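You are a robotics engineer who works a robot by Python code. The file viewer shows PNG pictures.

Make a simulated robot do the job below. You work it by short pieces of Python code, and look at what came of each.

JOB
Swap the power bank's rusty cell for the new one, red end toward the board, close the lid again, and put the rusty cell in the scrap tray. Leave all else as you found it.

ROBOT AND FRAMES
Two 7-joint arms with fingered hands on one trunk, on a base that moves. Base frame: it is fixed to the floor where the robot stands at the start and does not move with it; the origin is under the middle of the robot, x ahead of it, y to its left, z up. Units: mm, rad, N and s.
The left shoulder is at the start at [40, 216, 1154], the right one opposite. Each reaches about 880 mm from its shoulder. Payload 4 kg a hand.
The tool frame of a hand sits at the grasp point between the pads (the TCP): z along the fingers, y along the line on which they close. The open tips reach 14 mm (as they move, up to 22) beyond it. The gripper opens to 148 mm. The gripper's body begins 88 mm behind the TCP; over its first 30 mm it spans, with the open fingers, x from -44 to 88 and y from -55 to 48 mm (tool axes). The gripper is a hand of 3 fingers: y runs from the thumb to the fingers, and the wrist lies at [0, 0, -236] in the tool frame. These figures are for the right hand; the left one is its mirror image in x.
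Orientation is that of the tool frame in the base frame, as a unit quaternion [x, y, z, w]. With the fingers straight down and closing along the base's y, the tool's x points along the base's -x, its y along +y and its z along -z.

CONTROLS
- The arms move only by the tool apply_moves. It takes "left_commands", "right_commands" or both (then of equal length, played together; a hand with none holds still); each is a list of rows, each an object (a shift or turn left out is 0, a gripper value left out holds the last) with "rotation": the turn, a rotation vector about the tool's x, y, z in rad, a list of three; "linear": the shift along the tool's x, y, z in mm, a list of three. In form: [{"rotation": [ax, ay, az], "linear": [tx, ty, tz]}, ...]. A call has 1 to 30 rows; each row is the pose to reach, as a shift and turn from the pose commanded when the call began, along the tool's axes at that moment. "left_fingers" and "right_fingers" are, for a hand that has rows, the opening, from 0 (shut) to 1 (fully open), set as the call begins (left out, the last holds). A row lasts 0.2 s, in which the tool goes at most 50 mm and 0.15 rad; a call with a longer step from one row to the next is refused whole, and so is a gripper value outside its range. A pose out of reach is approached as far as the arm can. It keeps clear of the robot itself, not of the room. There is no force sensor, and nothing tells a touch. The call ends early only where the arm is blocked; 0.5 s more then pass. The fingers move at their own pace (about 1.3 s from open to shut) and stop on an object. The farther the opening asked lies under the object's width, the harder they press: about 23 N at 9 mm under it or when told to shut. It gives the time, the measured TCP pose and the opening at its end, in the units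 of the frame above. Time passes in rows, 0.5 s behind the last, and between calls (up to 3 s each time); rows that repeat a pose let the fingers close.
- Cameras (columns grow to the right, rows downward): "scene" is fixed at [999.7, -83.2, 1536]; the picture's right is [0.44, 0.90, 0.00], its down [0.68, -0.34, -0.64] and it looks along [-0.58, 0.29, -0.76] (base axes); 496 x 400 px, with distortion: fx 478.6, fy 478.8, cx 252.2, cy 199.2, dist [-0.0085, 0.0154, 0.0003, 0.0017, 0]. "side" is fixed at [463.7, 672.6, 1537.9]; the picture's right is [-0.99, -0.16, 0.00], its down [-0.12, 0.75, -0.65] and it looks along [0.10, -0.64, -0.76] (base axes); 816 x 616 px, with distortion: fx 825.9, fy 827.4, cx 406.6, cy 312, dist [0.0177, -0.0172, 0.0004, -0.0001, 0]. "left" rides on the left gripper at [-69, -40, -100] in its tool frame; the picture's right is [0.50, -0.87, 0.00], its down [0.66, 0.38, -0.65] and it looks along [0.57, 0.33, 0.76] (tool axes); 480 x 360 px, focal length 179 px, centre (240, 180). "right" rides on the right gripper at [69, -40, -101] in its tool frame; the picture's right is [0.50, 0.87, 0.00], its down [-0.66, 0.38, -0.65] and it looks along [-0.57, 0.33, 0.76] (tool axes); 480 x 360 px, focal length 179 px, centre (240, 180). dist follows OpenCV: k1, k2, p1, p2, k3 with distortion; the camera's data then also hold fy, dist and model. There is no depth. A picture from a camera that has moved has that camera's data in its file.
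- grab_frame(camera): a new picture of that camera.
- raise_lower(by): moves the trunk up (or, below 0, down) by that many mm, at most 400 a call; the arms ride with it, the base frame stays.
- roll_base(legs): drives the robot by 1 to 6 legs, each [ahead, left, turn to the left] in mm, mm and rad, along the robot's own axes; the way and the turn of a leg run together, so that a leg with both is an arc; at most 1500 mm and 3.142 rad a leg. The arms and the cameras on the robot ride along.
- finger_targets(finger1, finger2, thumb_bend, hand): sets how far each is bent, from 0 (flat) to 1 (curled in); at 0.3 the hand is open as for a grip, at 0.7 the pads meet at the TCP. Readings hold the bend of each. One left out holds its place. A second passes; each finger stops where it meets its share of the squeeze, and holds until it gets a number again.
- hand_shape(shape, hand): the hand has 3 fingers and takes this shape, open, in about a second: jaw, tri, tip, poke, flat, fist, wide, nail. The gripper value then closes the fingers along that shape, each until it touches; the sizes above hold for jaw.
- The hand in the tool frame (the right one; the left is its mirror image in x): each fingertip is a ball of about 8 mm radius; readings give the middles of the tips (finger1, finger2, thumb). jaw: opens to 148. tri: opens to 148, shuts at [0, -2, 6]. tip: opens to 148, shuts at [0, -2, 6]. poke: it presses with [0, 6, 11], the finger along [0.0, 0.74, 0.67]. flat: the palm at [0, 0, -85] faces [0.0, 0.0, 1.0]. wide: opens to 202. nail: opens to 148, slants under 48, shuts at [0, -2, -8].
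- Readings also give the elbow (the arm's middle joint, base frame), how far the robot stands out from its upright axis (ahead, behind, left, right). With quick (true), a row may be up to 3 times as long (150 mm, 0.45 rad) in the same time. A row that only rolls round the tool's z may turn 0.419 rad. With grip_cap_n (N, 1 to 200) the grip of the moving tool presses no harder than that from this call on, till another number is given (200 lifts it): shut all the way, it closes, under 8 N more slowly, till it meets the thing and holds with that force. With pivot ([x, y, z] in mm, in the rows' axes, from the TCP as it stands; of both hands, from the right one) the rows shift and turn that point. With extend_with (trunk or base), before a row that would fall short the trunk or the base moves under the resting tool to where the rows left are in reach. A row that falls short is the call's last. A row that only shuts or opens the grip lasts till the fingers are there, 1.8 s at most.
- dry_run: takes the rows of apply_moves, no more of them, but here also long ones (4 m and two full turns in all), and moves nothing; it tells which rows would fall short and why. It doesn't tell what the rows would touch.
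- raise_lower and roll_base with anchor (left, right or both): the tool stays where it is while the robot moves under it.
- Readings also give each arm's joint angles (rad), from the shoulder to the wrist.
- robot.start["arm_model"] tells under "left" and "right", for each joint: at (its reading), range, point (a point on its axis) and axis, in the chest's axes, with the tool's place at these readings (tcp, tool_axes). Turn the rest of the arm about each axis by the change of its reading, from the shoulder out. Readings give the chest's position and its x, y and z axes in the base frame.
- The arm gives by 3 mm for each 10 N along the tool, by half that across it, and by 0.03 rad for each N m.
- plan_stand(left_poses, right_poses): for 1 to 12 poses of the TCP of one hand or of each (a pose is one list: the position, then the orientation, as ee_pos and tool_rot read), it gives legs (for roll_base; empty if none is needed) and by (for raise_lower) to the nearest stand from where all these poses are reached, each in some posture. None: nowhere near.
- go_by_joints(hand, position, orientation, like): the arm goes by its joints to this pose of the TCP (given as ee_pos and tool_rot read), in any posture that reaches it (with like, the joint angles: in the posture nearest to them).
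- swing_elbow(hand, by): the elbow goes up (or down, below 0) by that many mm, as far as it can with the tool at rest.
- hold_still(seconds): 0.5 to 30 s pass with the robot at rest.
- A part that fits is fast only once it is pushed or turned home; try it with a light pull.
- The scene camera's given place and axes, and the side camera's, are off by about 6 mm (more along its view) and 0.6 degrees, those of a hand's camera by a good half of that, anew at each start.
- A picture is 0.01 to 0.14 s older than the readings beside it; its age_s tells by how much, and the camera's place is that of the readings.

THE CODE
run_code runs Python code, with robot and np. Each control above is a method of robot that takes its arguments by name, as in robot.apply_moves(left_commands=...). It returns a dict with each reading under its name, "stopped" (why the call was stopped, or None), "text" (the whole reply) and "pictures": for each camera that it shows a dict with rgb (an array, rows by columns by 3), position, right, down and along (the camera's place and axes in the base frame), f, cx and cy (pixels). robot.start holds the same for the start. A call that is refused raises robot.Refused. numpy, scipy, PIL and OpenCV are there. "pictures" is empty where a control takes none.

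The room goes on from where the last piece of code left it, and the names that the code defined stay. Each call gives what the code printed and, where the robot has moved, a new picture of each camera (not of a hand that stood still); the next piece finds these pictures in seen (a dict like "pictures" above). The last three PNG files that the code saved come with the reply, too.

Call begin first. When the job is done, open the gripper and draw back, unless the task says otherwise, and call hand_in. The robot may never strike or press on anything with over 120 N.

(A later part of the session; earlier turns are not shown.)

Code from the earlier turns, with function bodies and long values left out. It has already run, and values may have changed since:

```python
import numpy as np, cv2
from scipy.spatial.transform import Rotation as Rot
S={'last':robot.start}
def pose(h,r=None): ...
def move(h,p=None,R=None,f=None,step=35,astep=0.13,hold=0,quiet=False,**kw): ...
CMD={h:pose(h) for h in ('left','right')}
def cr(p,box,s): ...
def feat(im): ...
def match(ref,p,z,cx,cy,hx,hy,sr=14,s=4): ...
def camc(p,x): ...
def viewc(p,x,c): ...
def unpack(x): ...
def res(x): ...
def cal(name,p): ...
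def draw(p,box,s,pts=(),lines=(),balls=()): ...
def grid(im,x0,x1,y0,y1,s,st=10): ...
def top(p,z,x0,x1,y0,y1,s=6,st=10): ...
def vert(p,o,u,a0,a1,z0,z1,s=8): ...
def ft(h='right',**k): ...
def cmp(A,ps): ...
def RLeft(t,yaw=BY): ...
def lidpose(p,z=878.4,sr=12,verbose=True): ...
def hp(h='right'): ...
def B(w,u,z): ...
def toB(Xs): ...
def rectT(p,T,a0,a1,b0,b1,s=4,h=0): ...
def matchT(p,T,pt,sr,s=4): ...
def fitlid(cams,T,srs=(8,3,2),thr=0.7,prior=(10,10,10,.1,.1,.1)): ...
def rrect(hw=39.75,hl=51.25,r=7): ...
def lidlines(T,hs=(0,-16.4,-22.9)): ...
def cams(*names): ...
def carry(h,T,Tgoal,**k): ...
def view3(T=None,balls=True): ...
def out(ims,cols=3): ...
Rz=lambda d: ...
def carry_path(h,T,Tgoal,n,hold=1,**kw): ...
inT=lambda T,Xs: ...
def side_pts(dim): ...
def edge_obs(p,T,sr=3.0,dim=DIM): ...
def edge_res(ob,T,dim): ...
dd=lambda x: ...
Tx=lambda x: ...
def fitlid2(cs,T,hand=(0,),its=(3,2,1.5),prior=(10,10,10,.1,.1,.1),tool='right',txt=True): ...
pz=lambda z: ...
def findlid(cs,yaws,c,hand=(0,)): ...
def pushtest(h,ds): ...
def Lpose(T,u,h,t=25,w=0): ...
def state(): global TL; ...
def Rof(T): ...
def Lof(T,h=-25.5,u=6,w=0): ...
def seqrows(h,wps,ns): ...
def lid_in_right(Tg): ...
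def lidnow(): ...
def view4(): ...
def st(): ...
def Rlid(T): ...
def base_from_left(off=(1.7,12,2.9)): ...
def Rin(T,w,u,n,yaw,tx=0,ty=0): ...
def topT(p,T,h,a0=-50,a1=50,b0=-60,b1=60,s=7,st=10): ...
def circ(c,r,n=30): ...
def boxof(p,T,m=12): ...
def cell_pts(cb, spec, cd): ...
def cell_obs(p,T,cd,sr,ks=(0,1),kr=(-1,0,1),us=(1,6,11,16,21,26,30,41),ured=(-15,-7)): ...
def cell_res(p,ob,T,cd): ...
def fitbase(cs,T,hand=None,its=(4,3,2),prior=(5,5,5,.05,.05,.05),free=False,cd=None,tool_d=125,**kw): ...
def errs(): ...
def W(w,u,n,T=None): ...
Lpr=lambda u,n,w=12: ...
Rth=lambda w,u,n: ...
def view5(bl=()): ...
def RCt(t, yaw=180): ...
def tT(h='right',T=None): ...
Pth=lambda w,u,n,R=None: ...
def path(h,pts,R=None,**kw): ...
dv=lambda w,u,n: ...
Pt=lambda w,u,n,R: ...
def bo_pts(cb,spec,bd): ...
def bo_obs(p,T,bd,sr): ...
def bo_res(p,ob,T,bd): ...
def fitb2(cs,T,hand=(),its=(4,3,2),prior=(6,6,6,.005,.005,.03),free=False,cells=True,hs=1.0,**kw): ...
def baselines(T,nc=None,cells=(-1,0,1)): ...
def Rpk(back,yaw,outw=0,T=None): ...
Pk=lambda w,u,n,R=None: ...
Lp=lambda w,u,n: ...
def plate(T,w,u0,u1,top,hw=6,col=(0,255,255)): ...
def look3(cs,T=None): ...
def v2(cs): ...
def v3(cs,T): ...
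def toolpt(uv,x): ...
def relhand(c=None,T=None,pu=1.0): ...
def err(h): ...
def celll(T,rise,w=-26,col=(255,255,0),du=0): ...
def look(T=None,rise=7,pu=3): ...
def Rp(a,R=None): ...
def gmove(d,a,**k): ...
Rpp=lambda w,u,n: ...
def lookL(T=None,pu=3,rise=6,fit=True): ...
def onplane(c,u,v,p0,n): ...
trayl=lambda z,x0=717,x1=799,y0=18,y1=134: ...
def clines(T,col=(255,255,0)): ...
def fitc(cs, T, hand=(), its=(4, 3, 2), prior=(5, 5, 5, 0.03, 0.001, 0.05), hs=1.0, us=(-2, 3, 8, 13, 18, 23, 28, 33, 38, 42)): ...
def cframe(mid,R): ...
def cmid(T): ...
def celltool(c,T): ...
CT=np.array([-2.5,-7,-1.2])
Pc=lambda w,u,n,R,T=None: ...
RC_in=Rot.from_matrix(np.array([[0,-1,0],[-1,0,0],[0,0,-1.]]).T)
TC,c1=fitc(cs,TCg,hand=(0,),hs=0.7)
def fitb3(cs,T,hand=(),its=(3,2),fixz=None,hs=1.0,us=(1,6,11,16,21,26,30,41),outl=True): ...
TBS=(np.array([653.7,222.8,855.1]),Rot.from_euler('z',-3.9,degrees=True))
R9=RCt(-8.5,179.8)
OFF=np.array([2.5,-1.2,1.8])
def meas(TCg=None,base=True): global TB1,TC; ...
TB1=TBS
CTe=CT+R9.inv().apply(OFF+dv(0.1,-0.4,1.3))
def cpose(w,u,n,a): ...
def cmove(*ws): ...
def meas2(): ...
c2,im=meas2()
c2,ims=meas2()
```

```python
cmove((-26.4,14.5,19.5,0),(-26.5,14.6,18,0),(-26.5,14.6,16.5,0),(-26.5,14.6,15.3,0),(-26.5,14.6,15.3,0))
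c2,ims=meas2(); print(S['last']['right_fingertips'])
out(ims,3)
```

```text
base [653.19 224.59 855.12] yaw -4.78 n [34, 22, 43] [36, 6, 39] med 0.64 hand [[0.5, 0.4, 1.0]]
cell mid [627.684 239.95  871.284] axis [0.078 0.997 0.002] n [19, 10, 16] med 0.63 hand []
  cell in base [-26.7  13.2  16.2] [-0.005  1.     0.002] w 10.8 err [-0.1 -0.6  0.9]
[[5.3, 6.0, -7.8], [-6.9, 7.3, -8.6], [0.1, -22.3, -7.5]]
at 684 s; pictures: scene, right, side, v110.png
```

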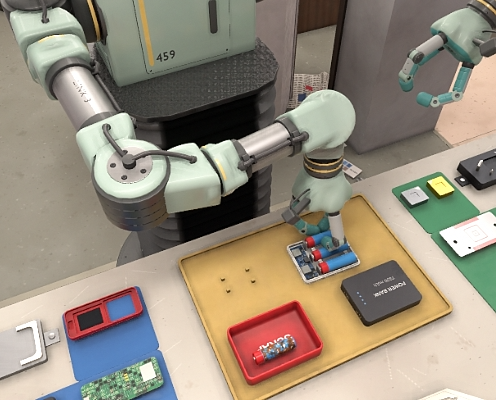

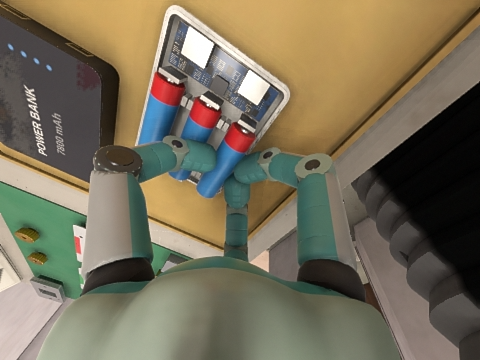

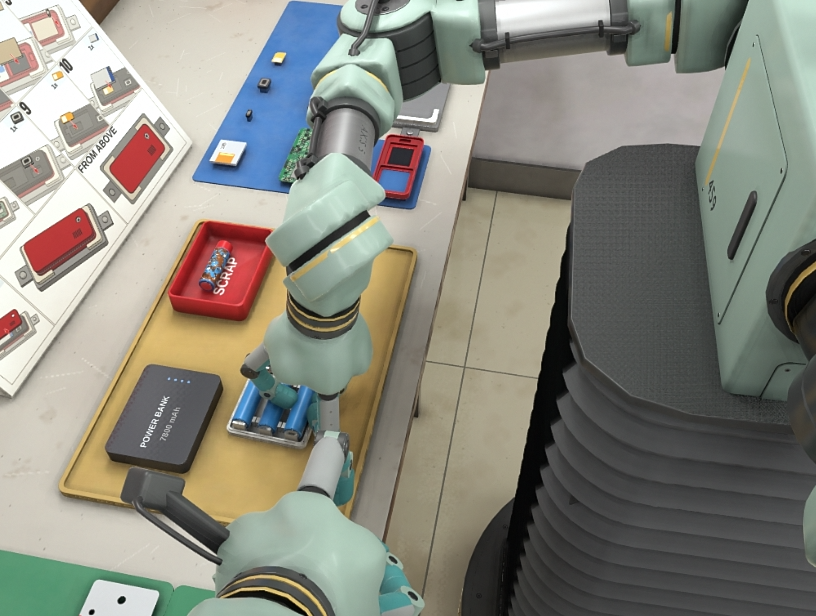

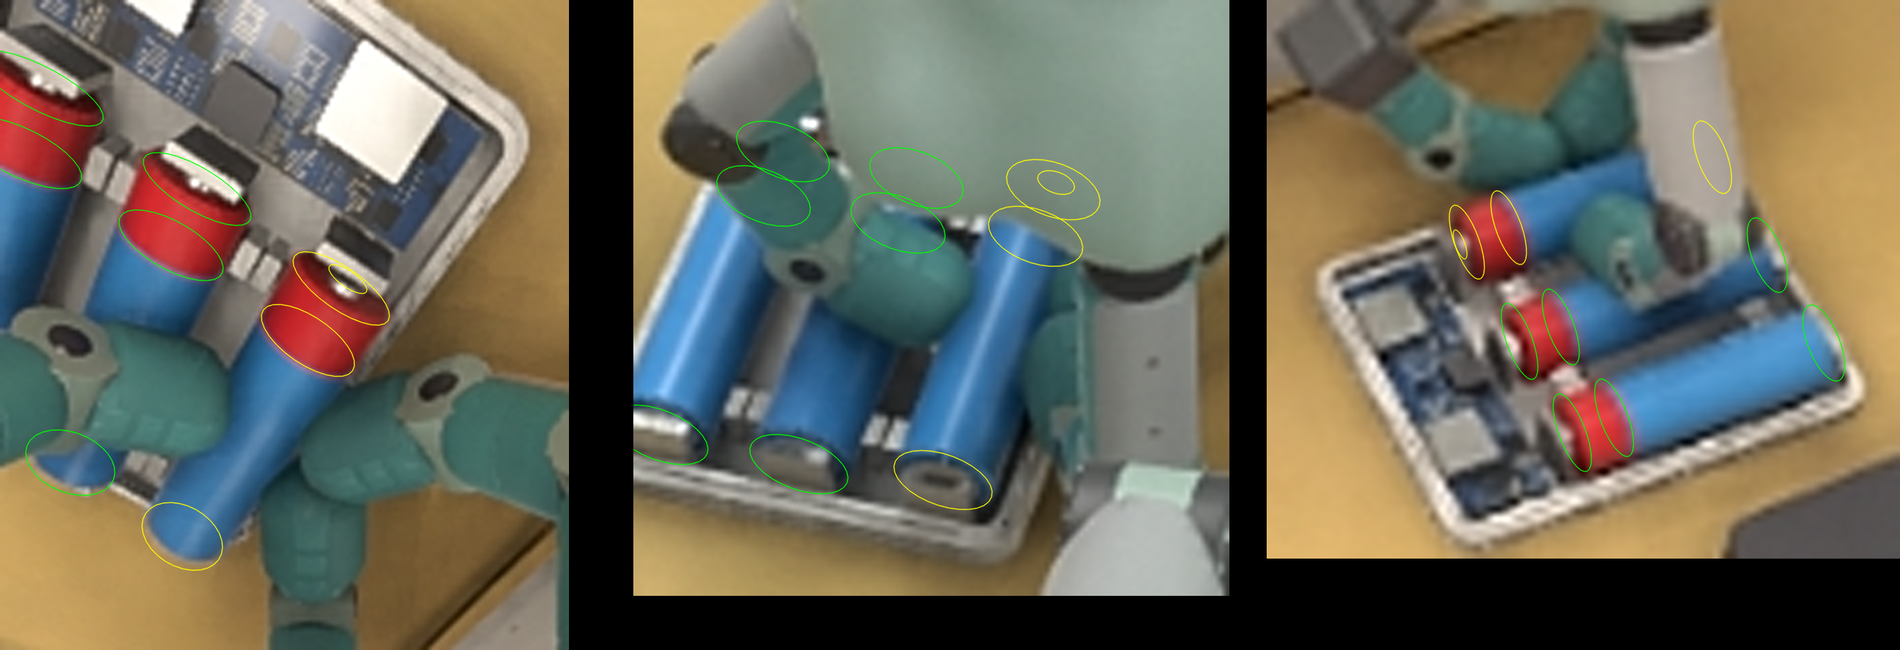

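```python
cmove((-26.3,14.6,14.2,0),(-26.3,14.6,13,0),(-26.3,14.6,13,0))
c2,ims=meas2(); print(S['last']['right_fingertips'])
move('right',f=0.17,hold=3)
move('right',CMD['right'][0]+dv(0,0,30),step=6)
c2,im=meas(cframe(W(-26,13.5,12.5,TB1),TB1[1]))
out(ims+im,3)
```

```text
base [653.4  224.89 854.89] yaw -4.83 n [35, 23, 43] [37, 4, 38] med 0.61 hand [[-0.3, 0.2, 1.9]]
cell mid [627.784 239.882 871.319] axis [0.081 0.997 0.001] n [18, 9, 16] med 0.79 hand []
  cell in base [-26.8  12.8  16.4] [-0.004  1.     0.001] w 10.8 err [-0.  -0.8  2.8]
[[4.9, 7.6, -8.0], [-6.9, 7.3, -8.6], [0.1, -22.3, -7.5]]
right p [618.7 238.8 865.2] err [-0.274  0.05   2.423] rerr [ 0.004 -0.008  0.005] w 28.5 bend [0.69, 0.68, 0.54]
right p [620.5 240.  892.9] err [1.526 1.25  0.123] rerr [ 0.002 -0.002  0.002] w 25.9 bend [0.69, 0.68, 0.57]
base [654.91 224.08 855.19] yaw -4.69 n [44, 32, 50] [41, 5, 36] med 0.46 hand [[0.7, -1.2, 0.3]]
cell mid [629.186 239.061 866.928] axis [ 0.069  0.997 -0.018] n [24, 16, 17] med 0.31 hand []
  cell in base [-26.9  12.8  11.7] [-0.013  1.    -0.018] w 25.9 err [1.4 1.4 0.1]
at 688 s; pictures: scene, right, side, v111.png
```

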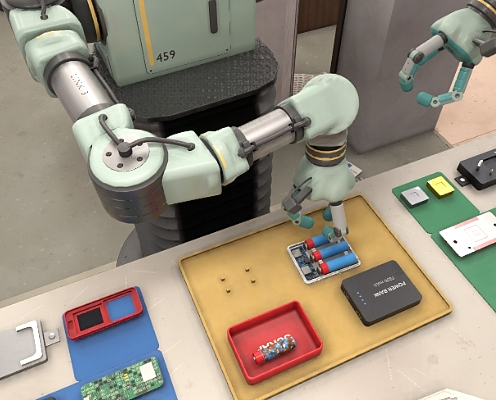

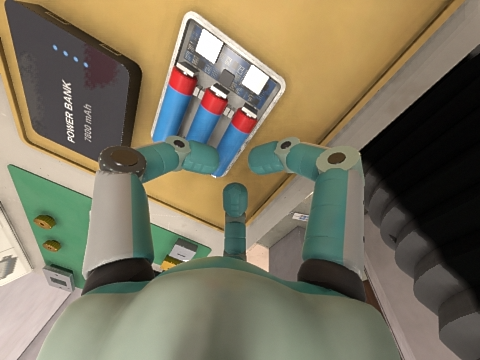

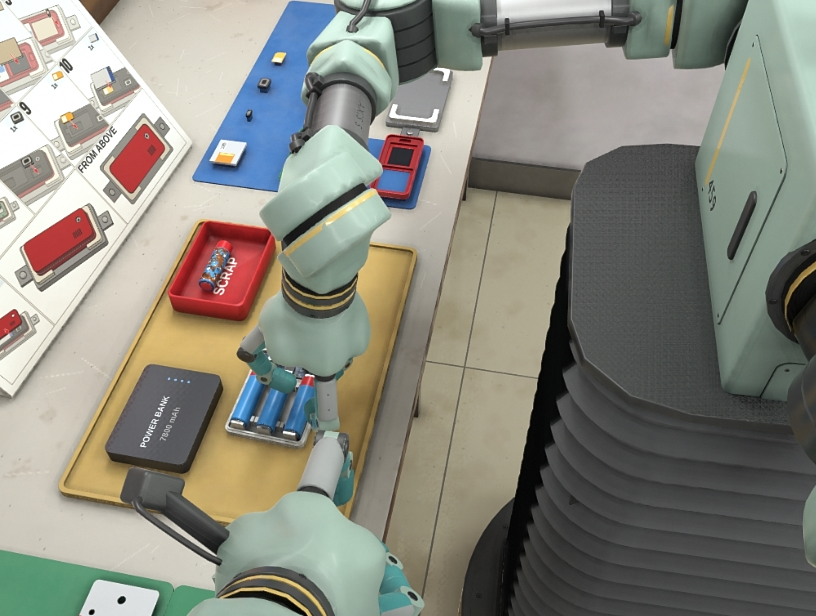

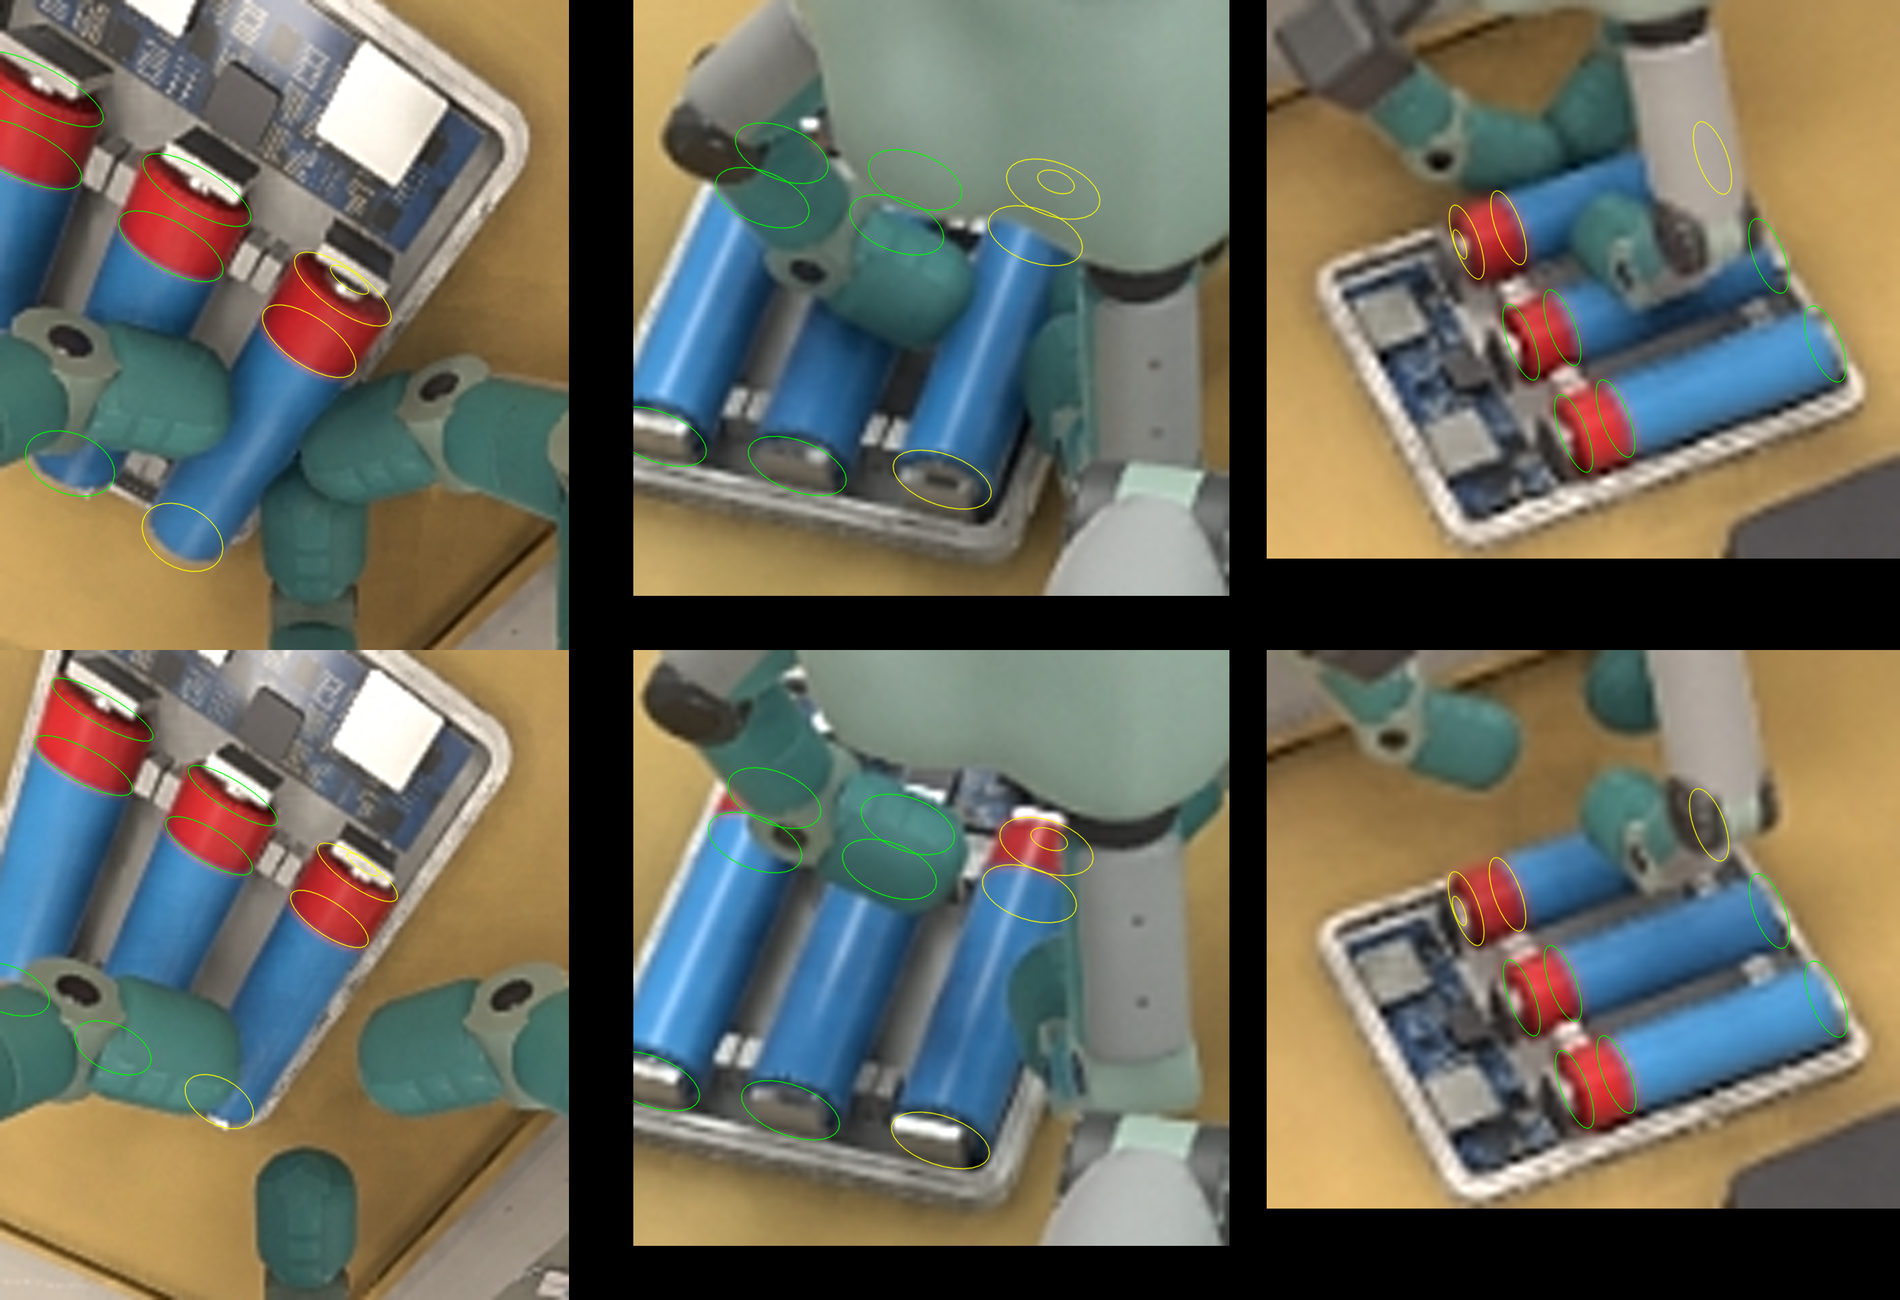

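```python
TBS=(np.array([654.9,224.1,855.1]),Rot.from_euler('z',-4.7,degrees=True))
RV=RCt(0)
move('right',W(-26,13,85),RV,quiet=True)
robot.hand_shape(shape='tri',hand='right')
move('right',f=0.0,hold=6,quiet=True); print(S['last']['right_fingertips'])
TM=np.array([0,-1.8,5.8])
Pq=lambda w,u,n:W(w,u,n,TBS)-RV.apply(TM)-np.array([1.0,-0.3,0])
move('right',Pq(-26.5,13,38),RV,step=12,hold=1)
print(tT('right',TBS))
c2,im=meas(cframe(W(-26,13.5,12,TBS),TBS[1])); out(im,3)
```

```text
[[5.3, 2.7, 5.1], [-5.6, 2.0, 5.2], [-0.1, -6.7, 5.1]]
right p [626.1 238.6 898.8] err [-0.66  -1.075 -0.1  ] rerr [0.002 0.007 0.003] w 0.0 bend [0.71, 0.71, 0.7]
[[-32.6, 6.8, 38.6], [-31.9, 17.7, 38.5], [-23.2, 12.2, 38.6]]
base [654.91 223.99 855.22] yaw -4.74 n [49, 35, 50] [38, 10, 37] med 0.48 hand [[-0.7, 0.3, 0.2]]
cell mid [628.911 240.014 865.796] axis [0.076 0.997 0.019] n [16, 11, 20] med 0.5 hand []
  cell in base [-27.2  13.8  10.6] [-0.007  1.     0.019] w 0.0 err [-0.6 -1.1 -0.1]
at 699 s; pictures: scene, right, side, v112.png
```

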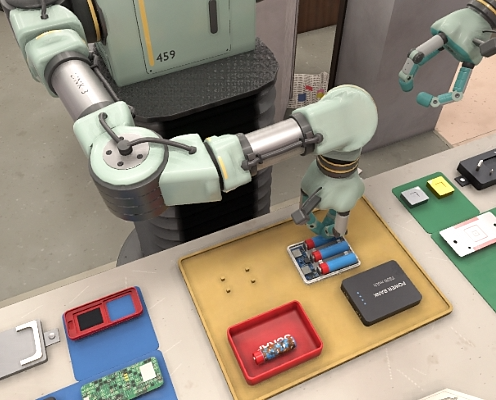

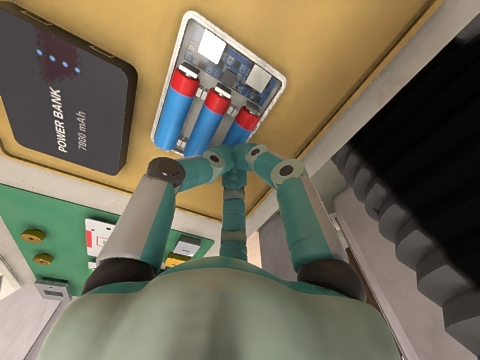

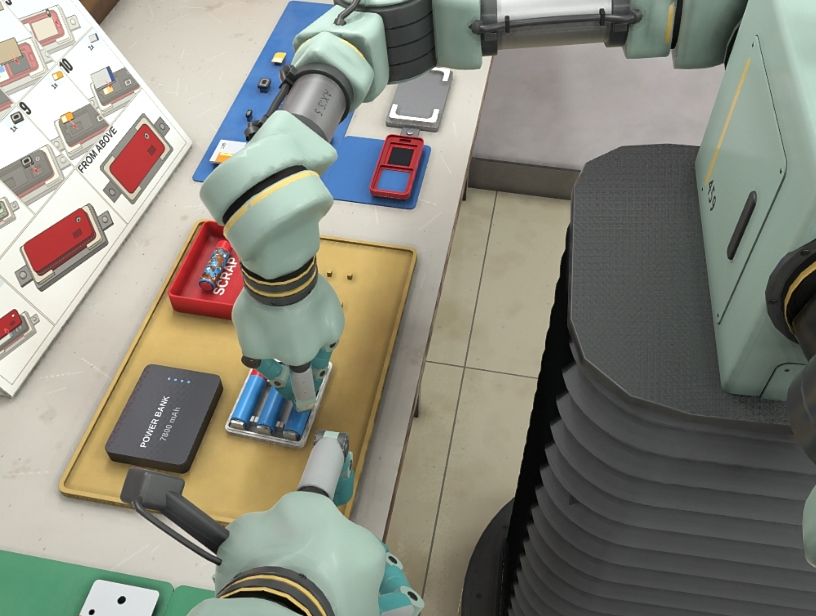

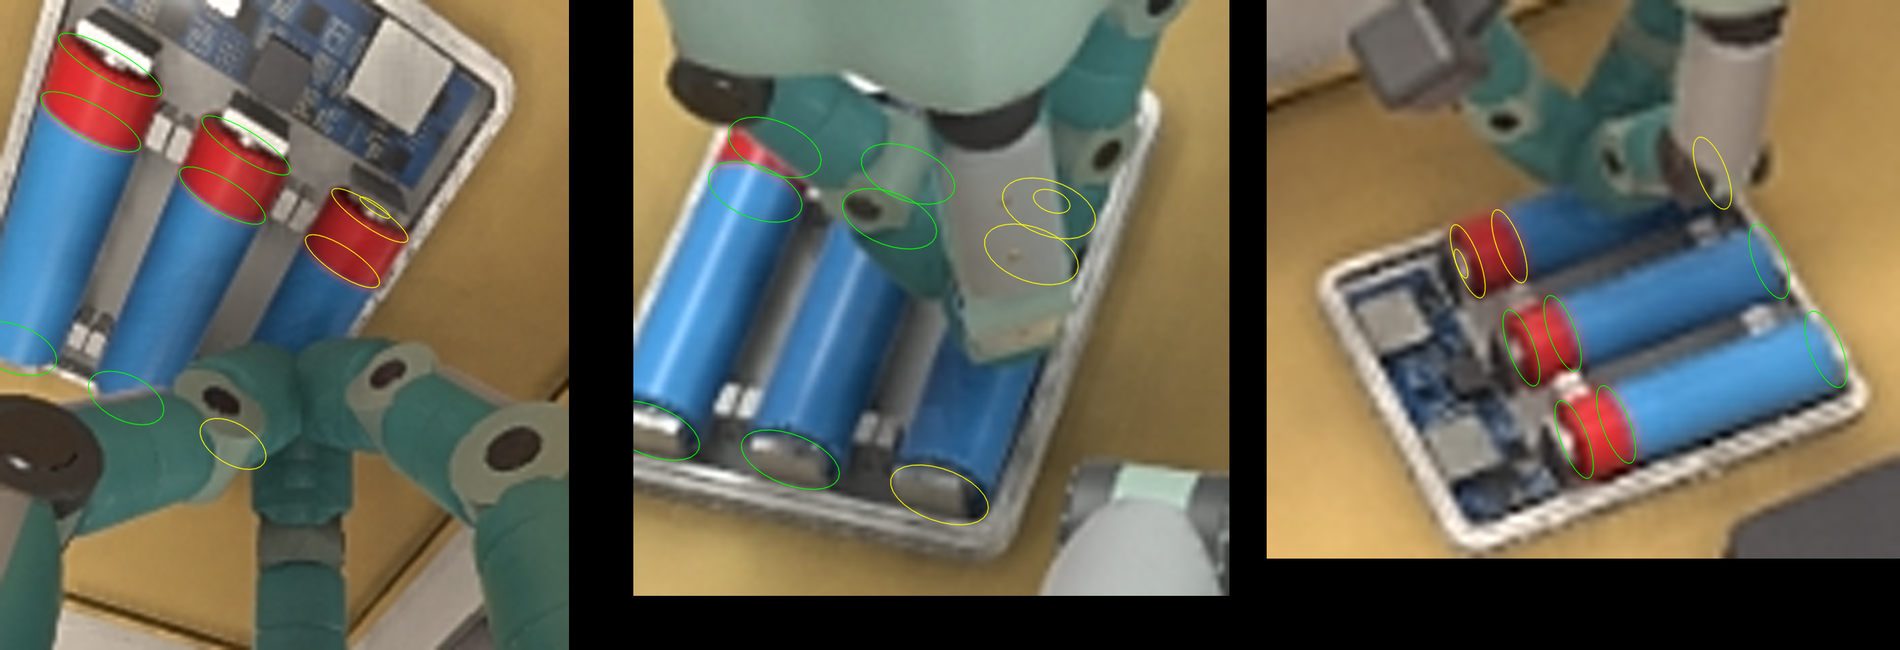

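```python
for n in (30,26,22,18.5):
    move('right',Pq(-25.7,13.3,n),RV,step=4,quiet=True); print(n,err('right'),S['last']['right_fingertips'])
move('right',hold=4,quiet=True)
c2,ims=meas(cframe(W(-26,13.5,12,TBS),TBS[1]))
move('right',Pq(-25.7,13.3,32),RV,step=4,quiet=True)
move('right',Pq(-25.7,-20,80),RV,step=15,quiet=True)
c2,im=meas(cframe(W(-26,13.5,12,TBS),TBS[1])); out(ims+im,3)
```

```text
30 [ 0.7 -0.6 -0.4] [[5.3, 2.7, 5.1], [-5.6, 2.0, 5.2], [-0.1, -6.7, 5.1]]
26 [1.8 1.2 2.9] [[5.3, 2.7, 5.1], [-5.6, 2.0, 5.2], [-0.1, -6.7, 5.1]]
22 [1.9 1.5 6.8] [[5.3, 2.7, 5.1], [-5.6, 2.0, 5.2], [0.7, -7.1, 6.6]]
18.5 [ 1.9  1.5 10.2] [[5.3, 2.7, 5.1], [-5.6, 2.0, 5.2], [0.7, -7.1, 6.6]]
base [655.02 224.06 855.09] yaw -4.67 n [46, 28, 50] [35, 11, 38] med 0.51 hand [[-0.2, 0.7, 0.5]]
cell mid [629.91  239.986 865.809] axis [ 0.07   0.998 -0.003] n [14, 10, 14] med 0.55 hand []
  cell in base [-26.3  13.8  10.7] [-0.011  1.    -0.003] w 0.0 err [ 2.   1.5 10.1]
base [654.86 223.95 855.29] yaw -4.76 n [49, 45, 50] [34, 20, 41] med 0.5 hand [[-0.4, -0.4, 0.5]]
cell mid [629.57  238.756 866.294] axis [ 0.053  0.998 -0.016] n [15, 25, 28] med 0.43 hand []
  cell in base [-26.4  12.7  11. ] [-0.03   0.999 -0.016] w 0.0 err [ 0.3 -1.4 -0.5]
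at 705 s; pictures: scene, right, side, v113.png
```

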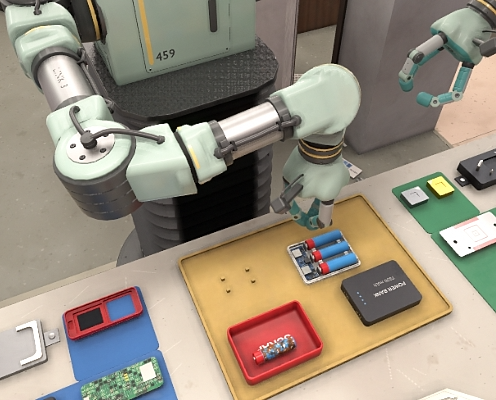

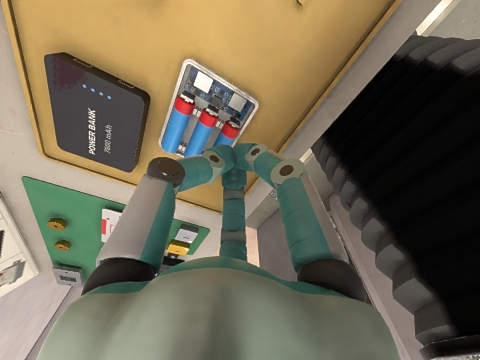

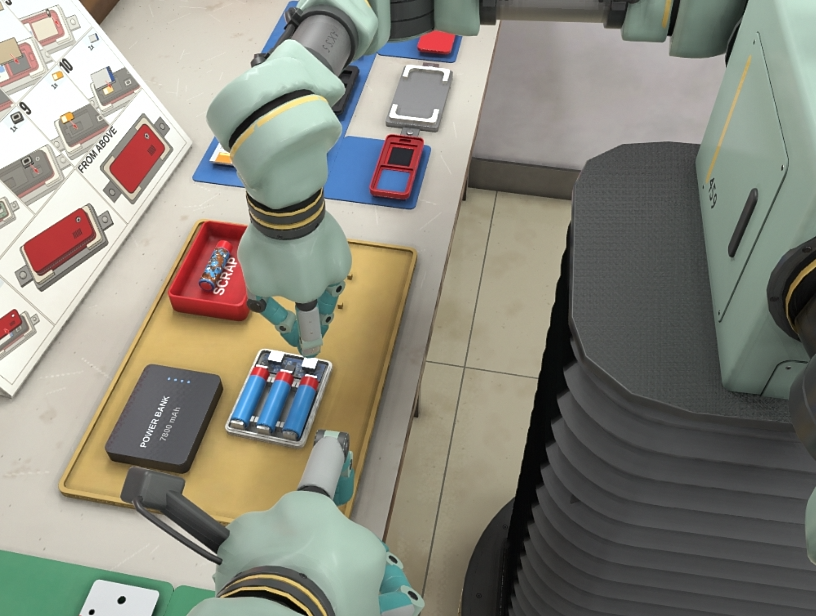

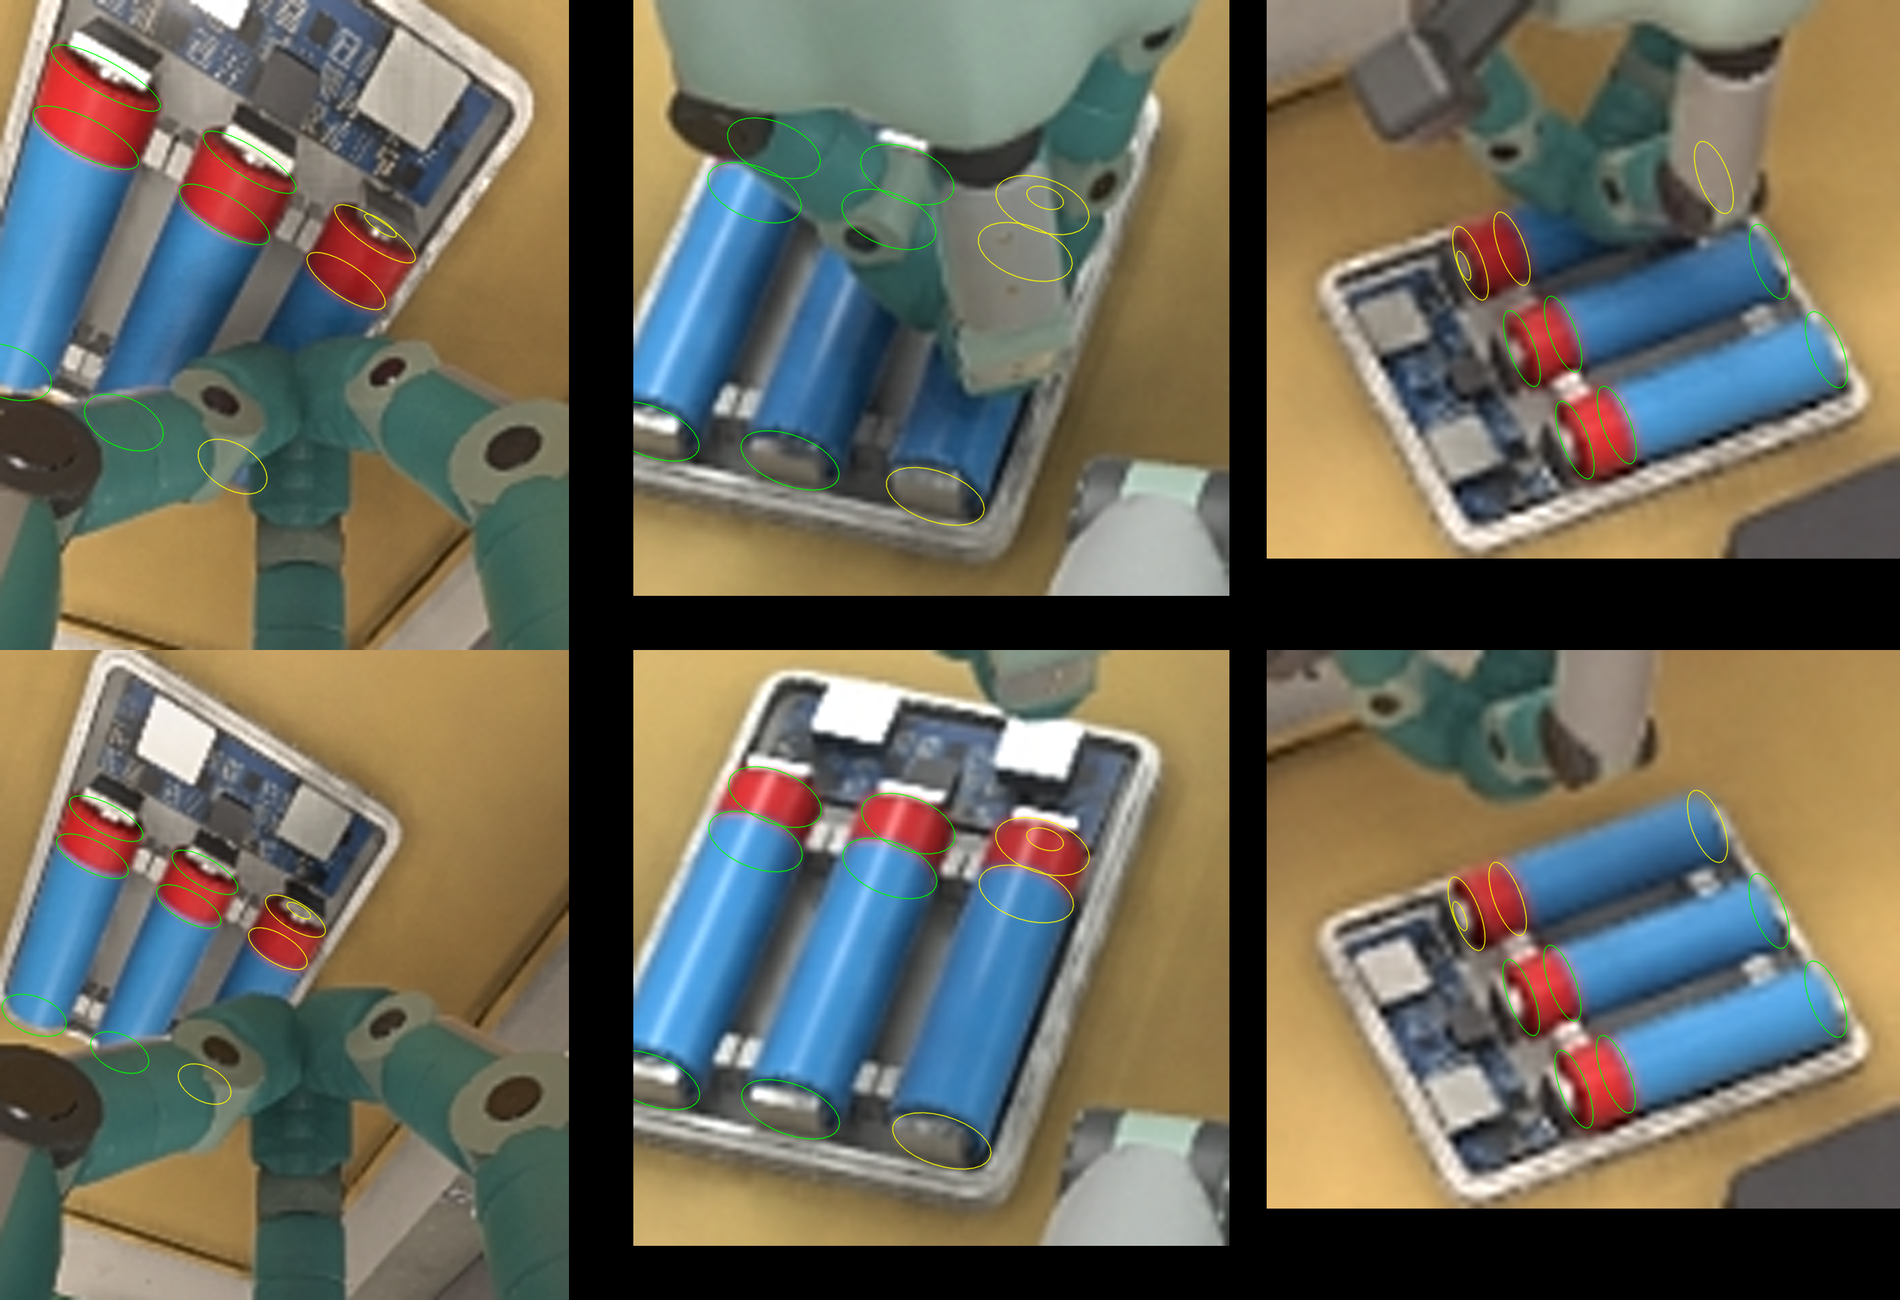

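```python
move('right',Pq(-10,-25,60),RV,step=15,hold=1,quiet=True)
cs=cams('right','side','scene')
TB1,c2=fitb3(cs,TBS,hand=(0,))
for k in(-1,0,1):
    T,_=fitc(c2,cframe(W(26*k,13.5,12,TB1),TB1[1]),prior=(3,3,3,.03,.001,.03),its=(3,2))
    print(k,inT(TB1,cmid(T)),TB1[1].inv().apply(T[1].apply([0,1,0])).round(3))
out([cr(cs[0],(140,50,290,200),6),cr(cs[1],(220,340,340,455),8),cr(cs[2],(280,215,365,290),11)],3)
```

```text
base [654.75 224.08 855.56] yaw -4.79 n [31, 45, 49] [21, 22, 37] med 0.53 hand [[-0.9, 0.7, 0.4]]
cell mid [629.511 239.164 866.745] axis [ 0.058  0.998 -0.037] n [1, 26, 7] med 0.76 hand []
-1 [-26.4  12.9  11.2] [-0.026  0.999 -0.037]
cell mid [655.942 237.18  867.176] axis [ 0.077  0.997 -0.002] n [11, 26, 27] med 0.51 hand []
0 [ 0.1 13.2 11.6] [-0.006  1.    -0.002]
cell mid [681.881 235.056 866.981] axis [ 0.087  0.996 -0.012] n [23, 27, 28] med 0.67 hand []
1 [26.1 13.2 11.4] [ 0.003  1.    -0.012]
at 706 s; pictures: scene, right, side, v114.png
```

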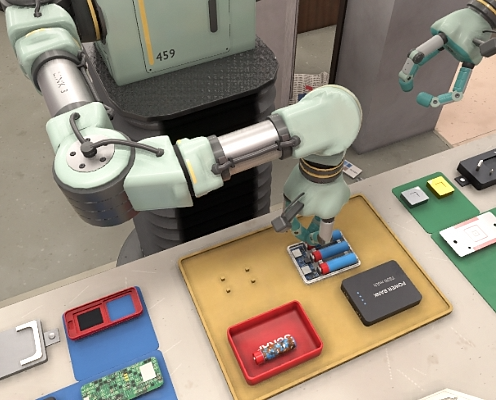

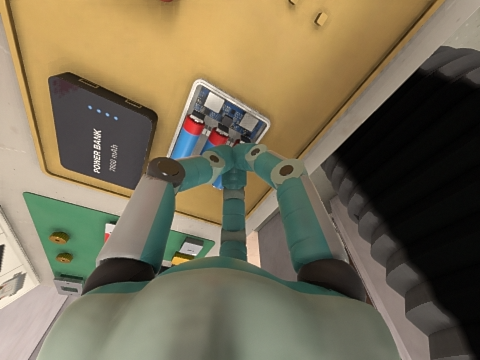

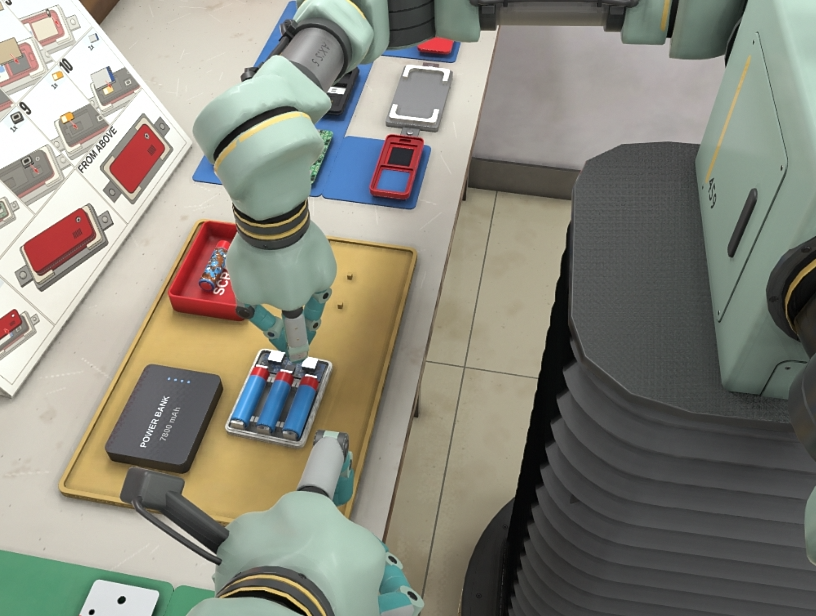

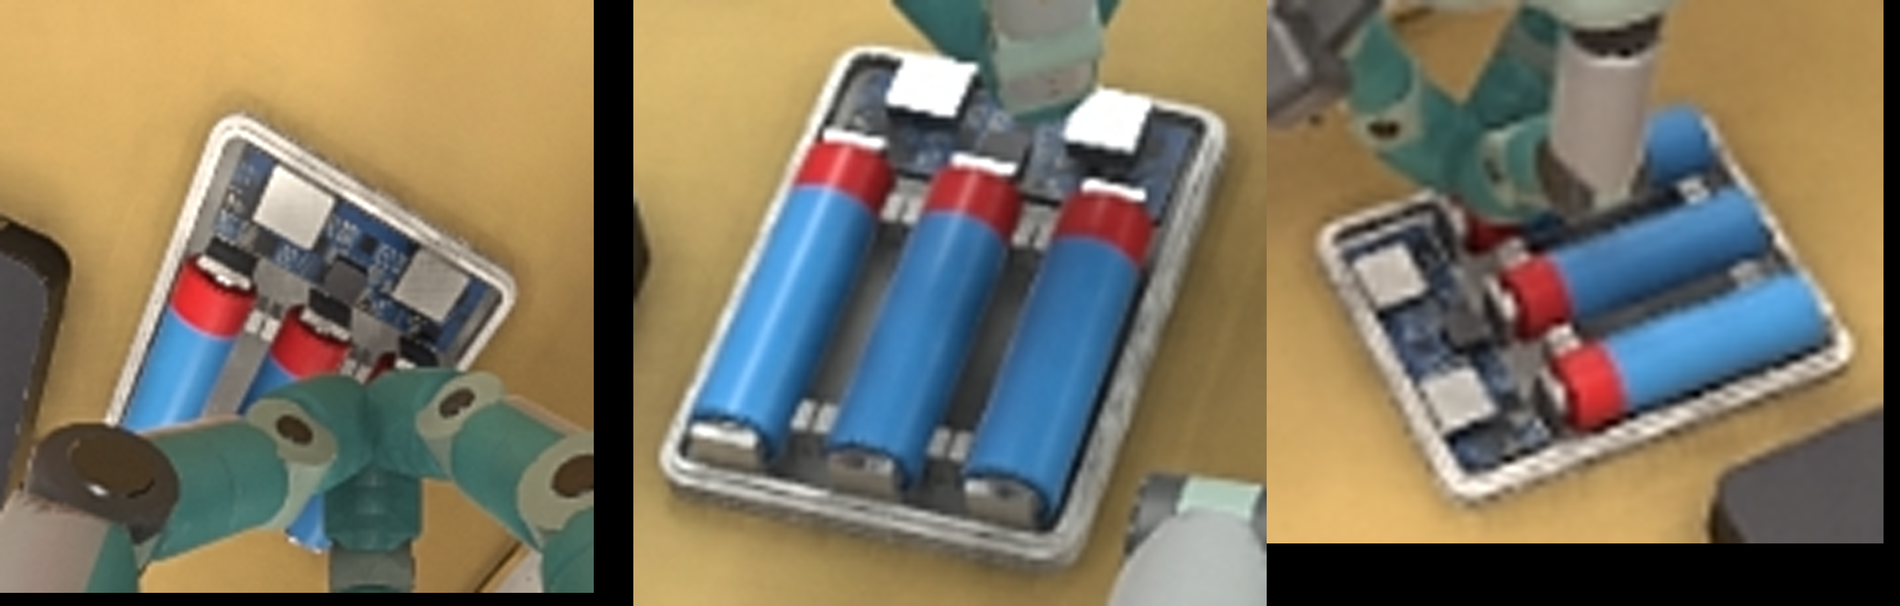

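```python
R9=RCt(-8.5)
move('right',W(-26,13,85),R9,quiet=True)
robot.hand_shape(shape='nail',hand='right')
move('right',f=0.2,hold=5,quiet=True); print(S['last']['right_fingertips'])
move('right',Pt(-14.8,13,32,R9),R9,step=12,hold=1,quiet=True)
TN,c=relhand(None,TBS,pu=1)
move('right',Pt(-14.8,13,20,R9),R9,step=4,hold=1,quiet=True); print(err('right'))
pg=CMD['right'][0].copy()
move('right',f=0.0,hold=5,quiet=True); print(err('right'),S['last']['right_grip_width'],S['last']['right_fingertips'])
c2,ims=meas(cframe(W(-26,13.5,12,TBS),TBS[1])); out(ims,3)
```

```text
[[19.1, 11.4, -8.1], [-19.2, 10.9, -7.8], [-0.5, -22.5, -8.3]]
base [655.624 225.232 854.313] rpy [-0.04  -0.017 -4.716] n [0] [45] med 0.1  hand []
  tcp [-35.6  11.   22.3] tips [[-48.1, -8.1, 28.7], [-47.6, 30.2, 28.4], [-14.6, 11.5, 33.8]] [[19.1, 11.4, -8.1], [-19.2, 10.9, -7.8], [-0.5, -22.5, -8.3]]
[ 1.  -0.7  2.8]
[ 0.9 -0.3  3.2] 10.8 [[6.0, 4.4, -9.3], [-5.1, 6.2, -9.0], [-0.5, -22.5, -8.3]]
base [654.8  224.66 854.95] yaw -5.11 n [35, 22, 43] [36, 5, 37] med 0.56 hand [[-0.7, 0.2, 1.3]]
cell mid [630.018 239.649 868.331] axis [0.077 0.997 0.007] n [20, 12, 15] med 0.73 hand []
  cell in base [-26.   12.7  13.4] [-0.012  1.     0.007] w 10.8 err [ 0.9 -0.3  3.2]
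at 717 s; pictures: scene, right, side, v115.png
```

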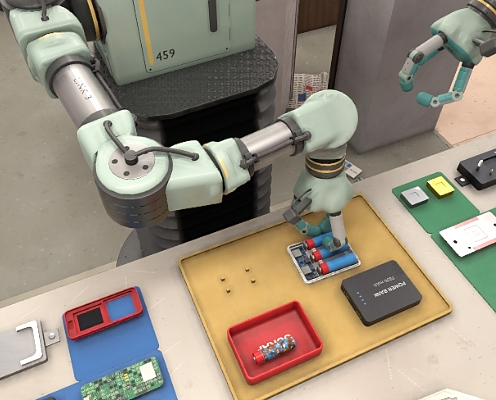

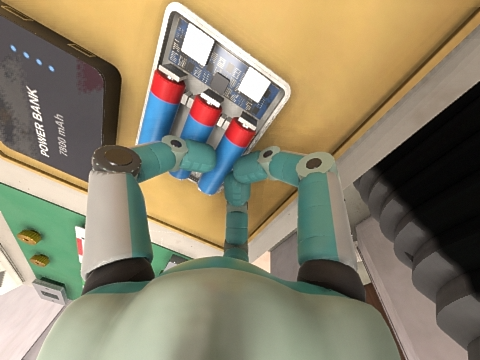

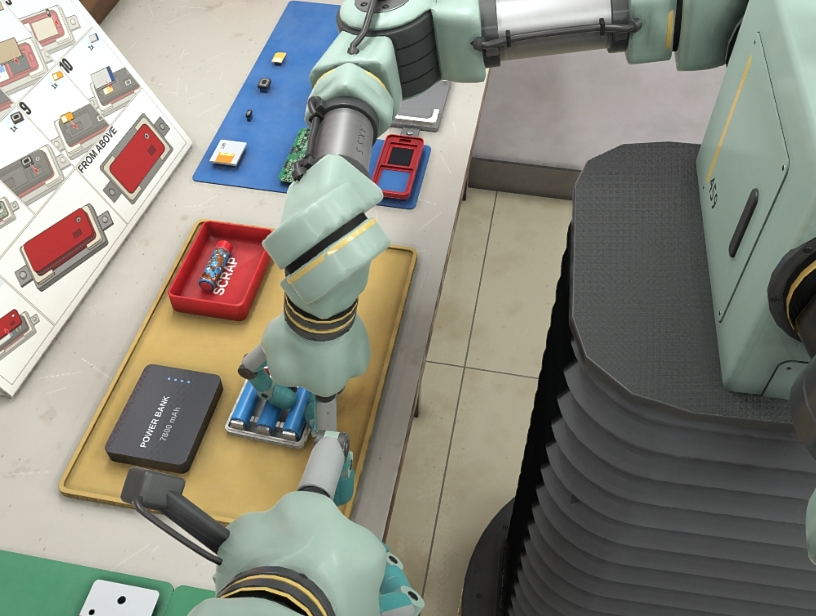

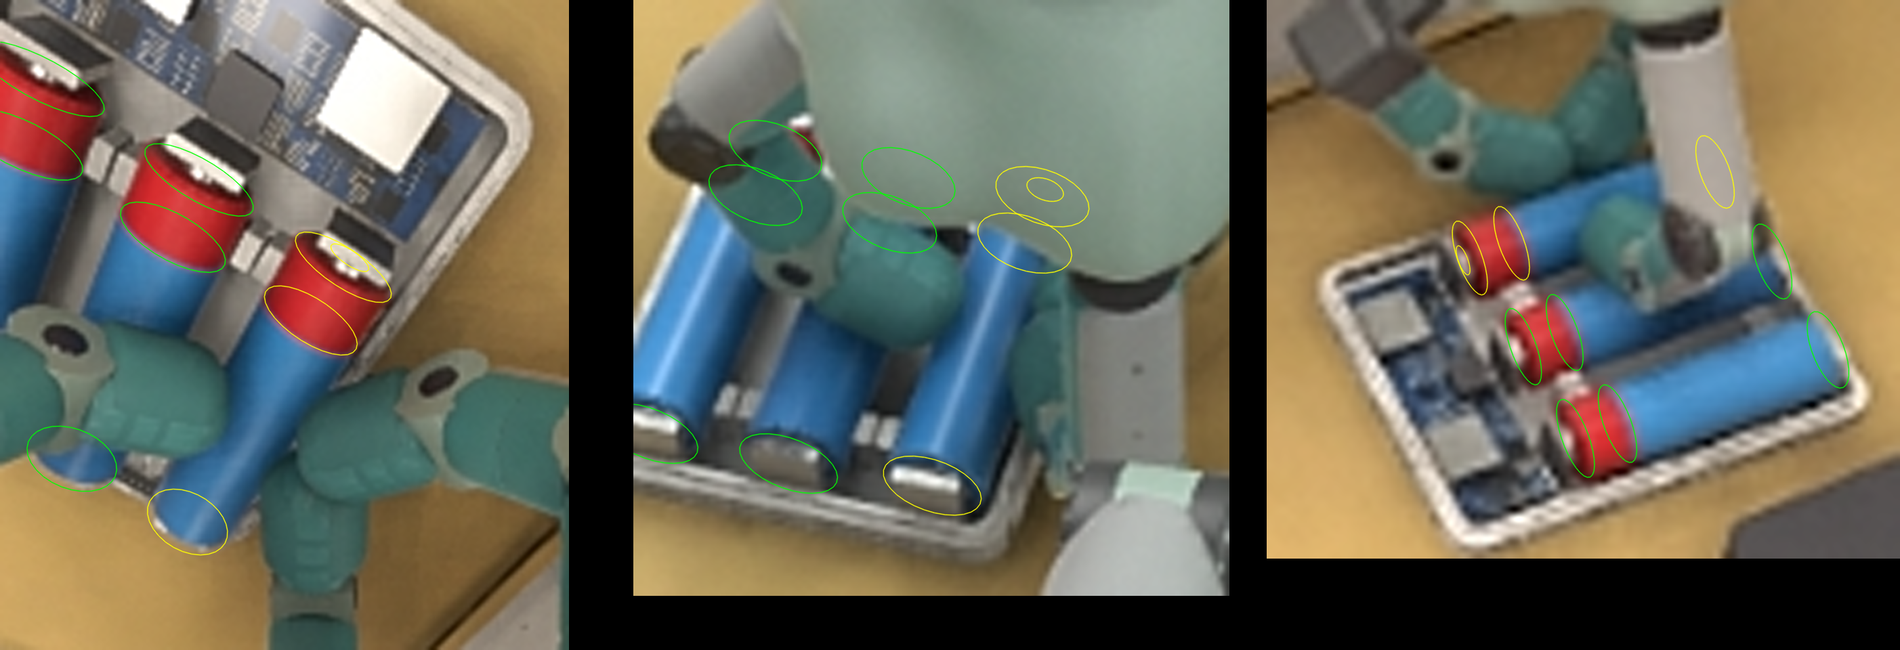

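```python
c0=cams('right','side','scene')
move('right',pg+dv(0.5,0,7),step=2.5,hold=1,quiet=True); print(err('right'),S['last']['right_grip_width'],S['last']['right_fingertips'])
c1=cams('right','side','scene')
f3=lambda c:[cr(c[0],(150,50,300,220),5),cr(c[1],(215,360,335,460),8),cr(c[2],(280,215,370,290),11)]
out(f3(c0)+f3(c1),3)
```

```text
[-1.8 -1.   0.2] 8.9 [[5.7, 3.6, -9.5], [-5.5, 4.5, -9.1], [0.1, -23.0, -5.8]]
at 718 s; pictures: scene, right, side, v116.png
```

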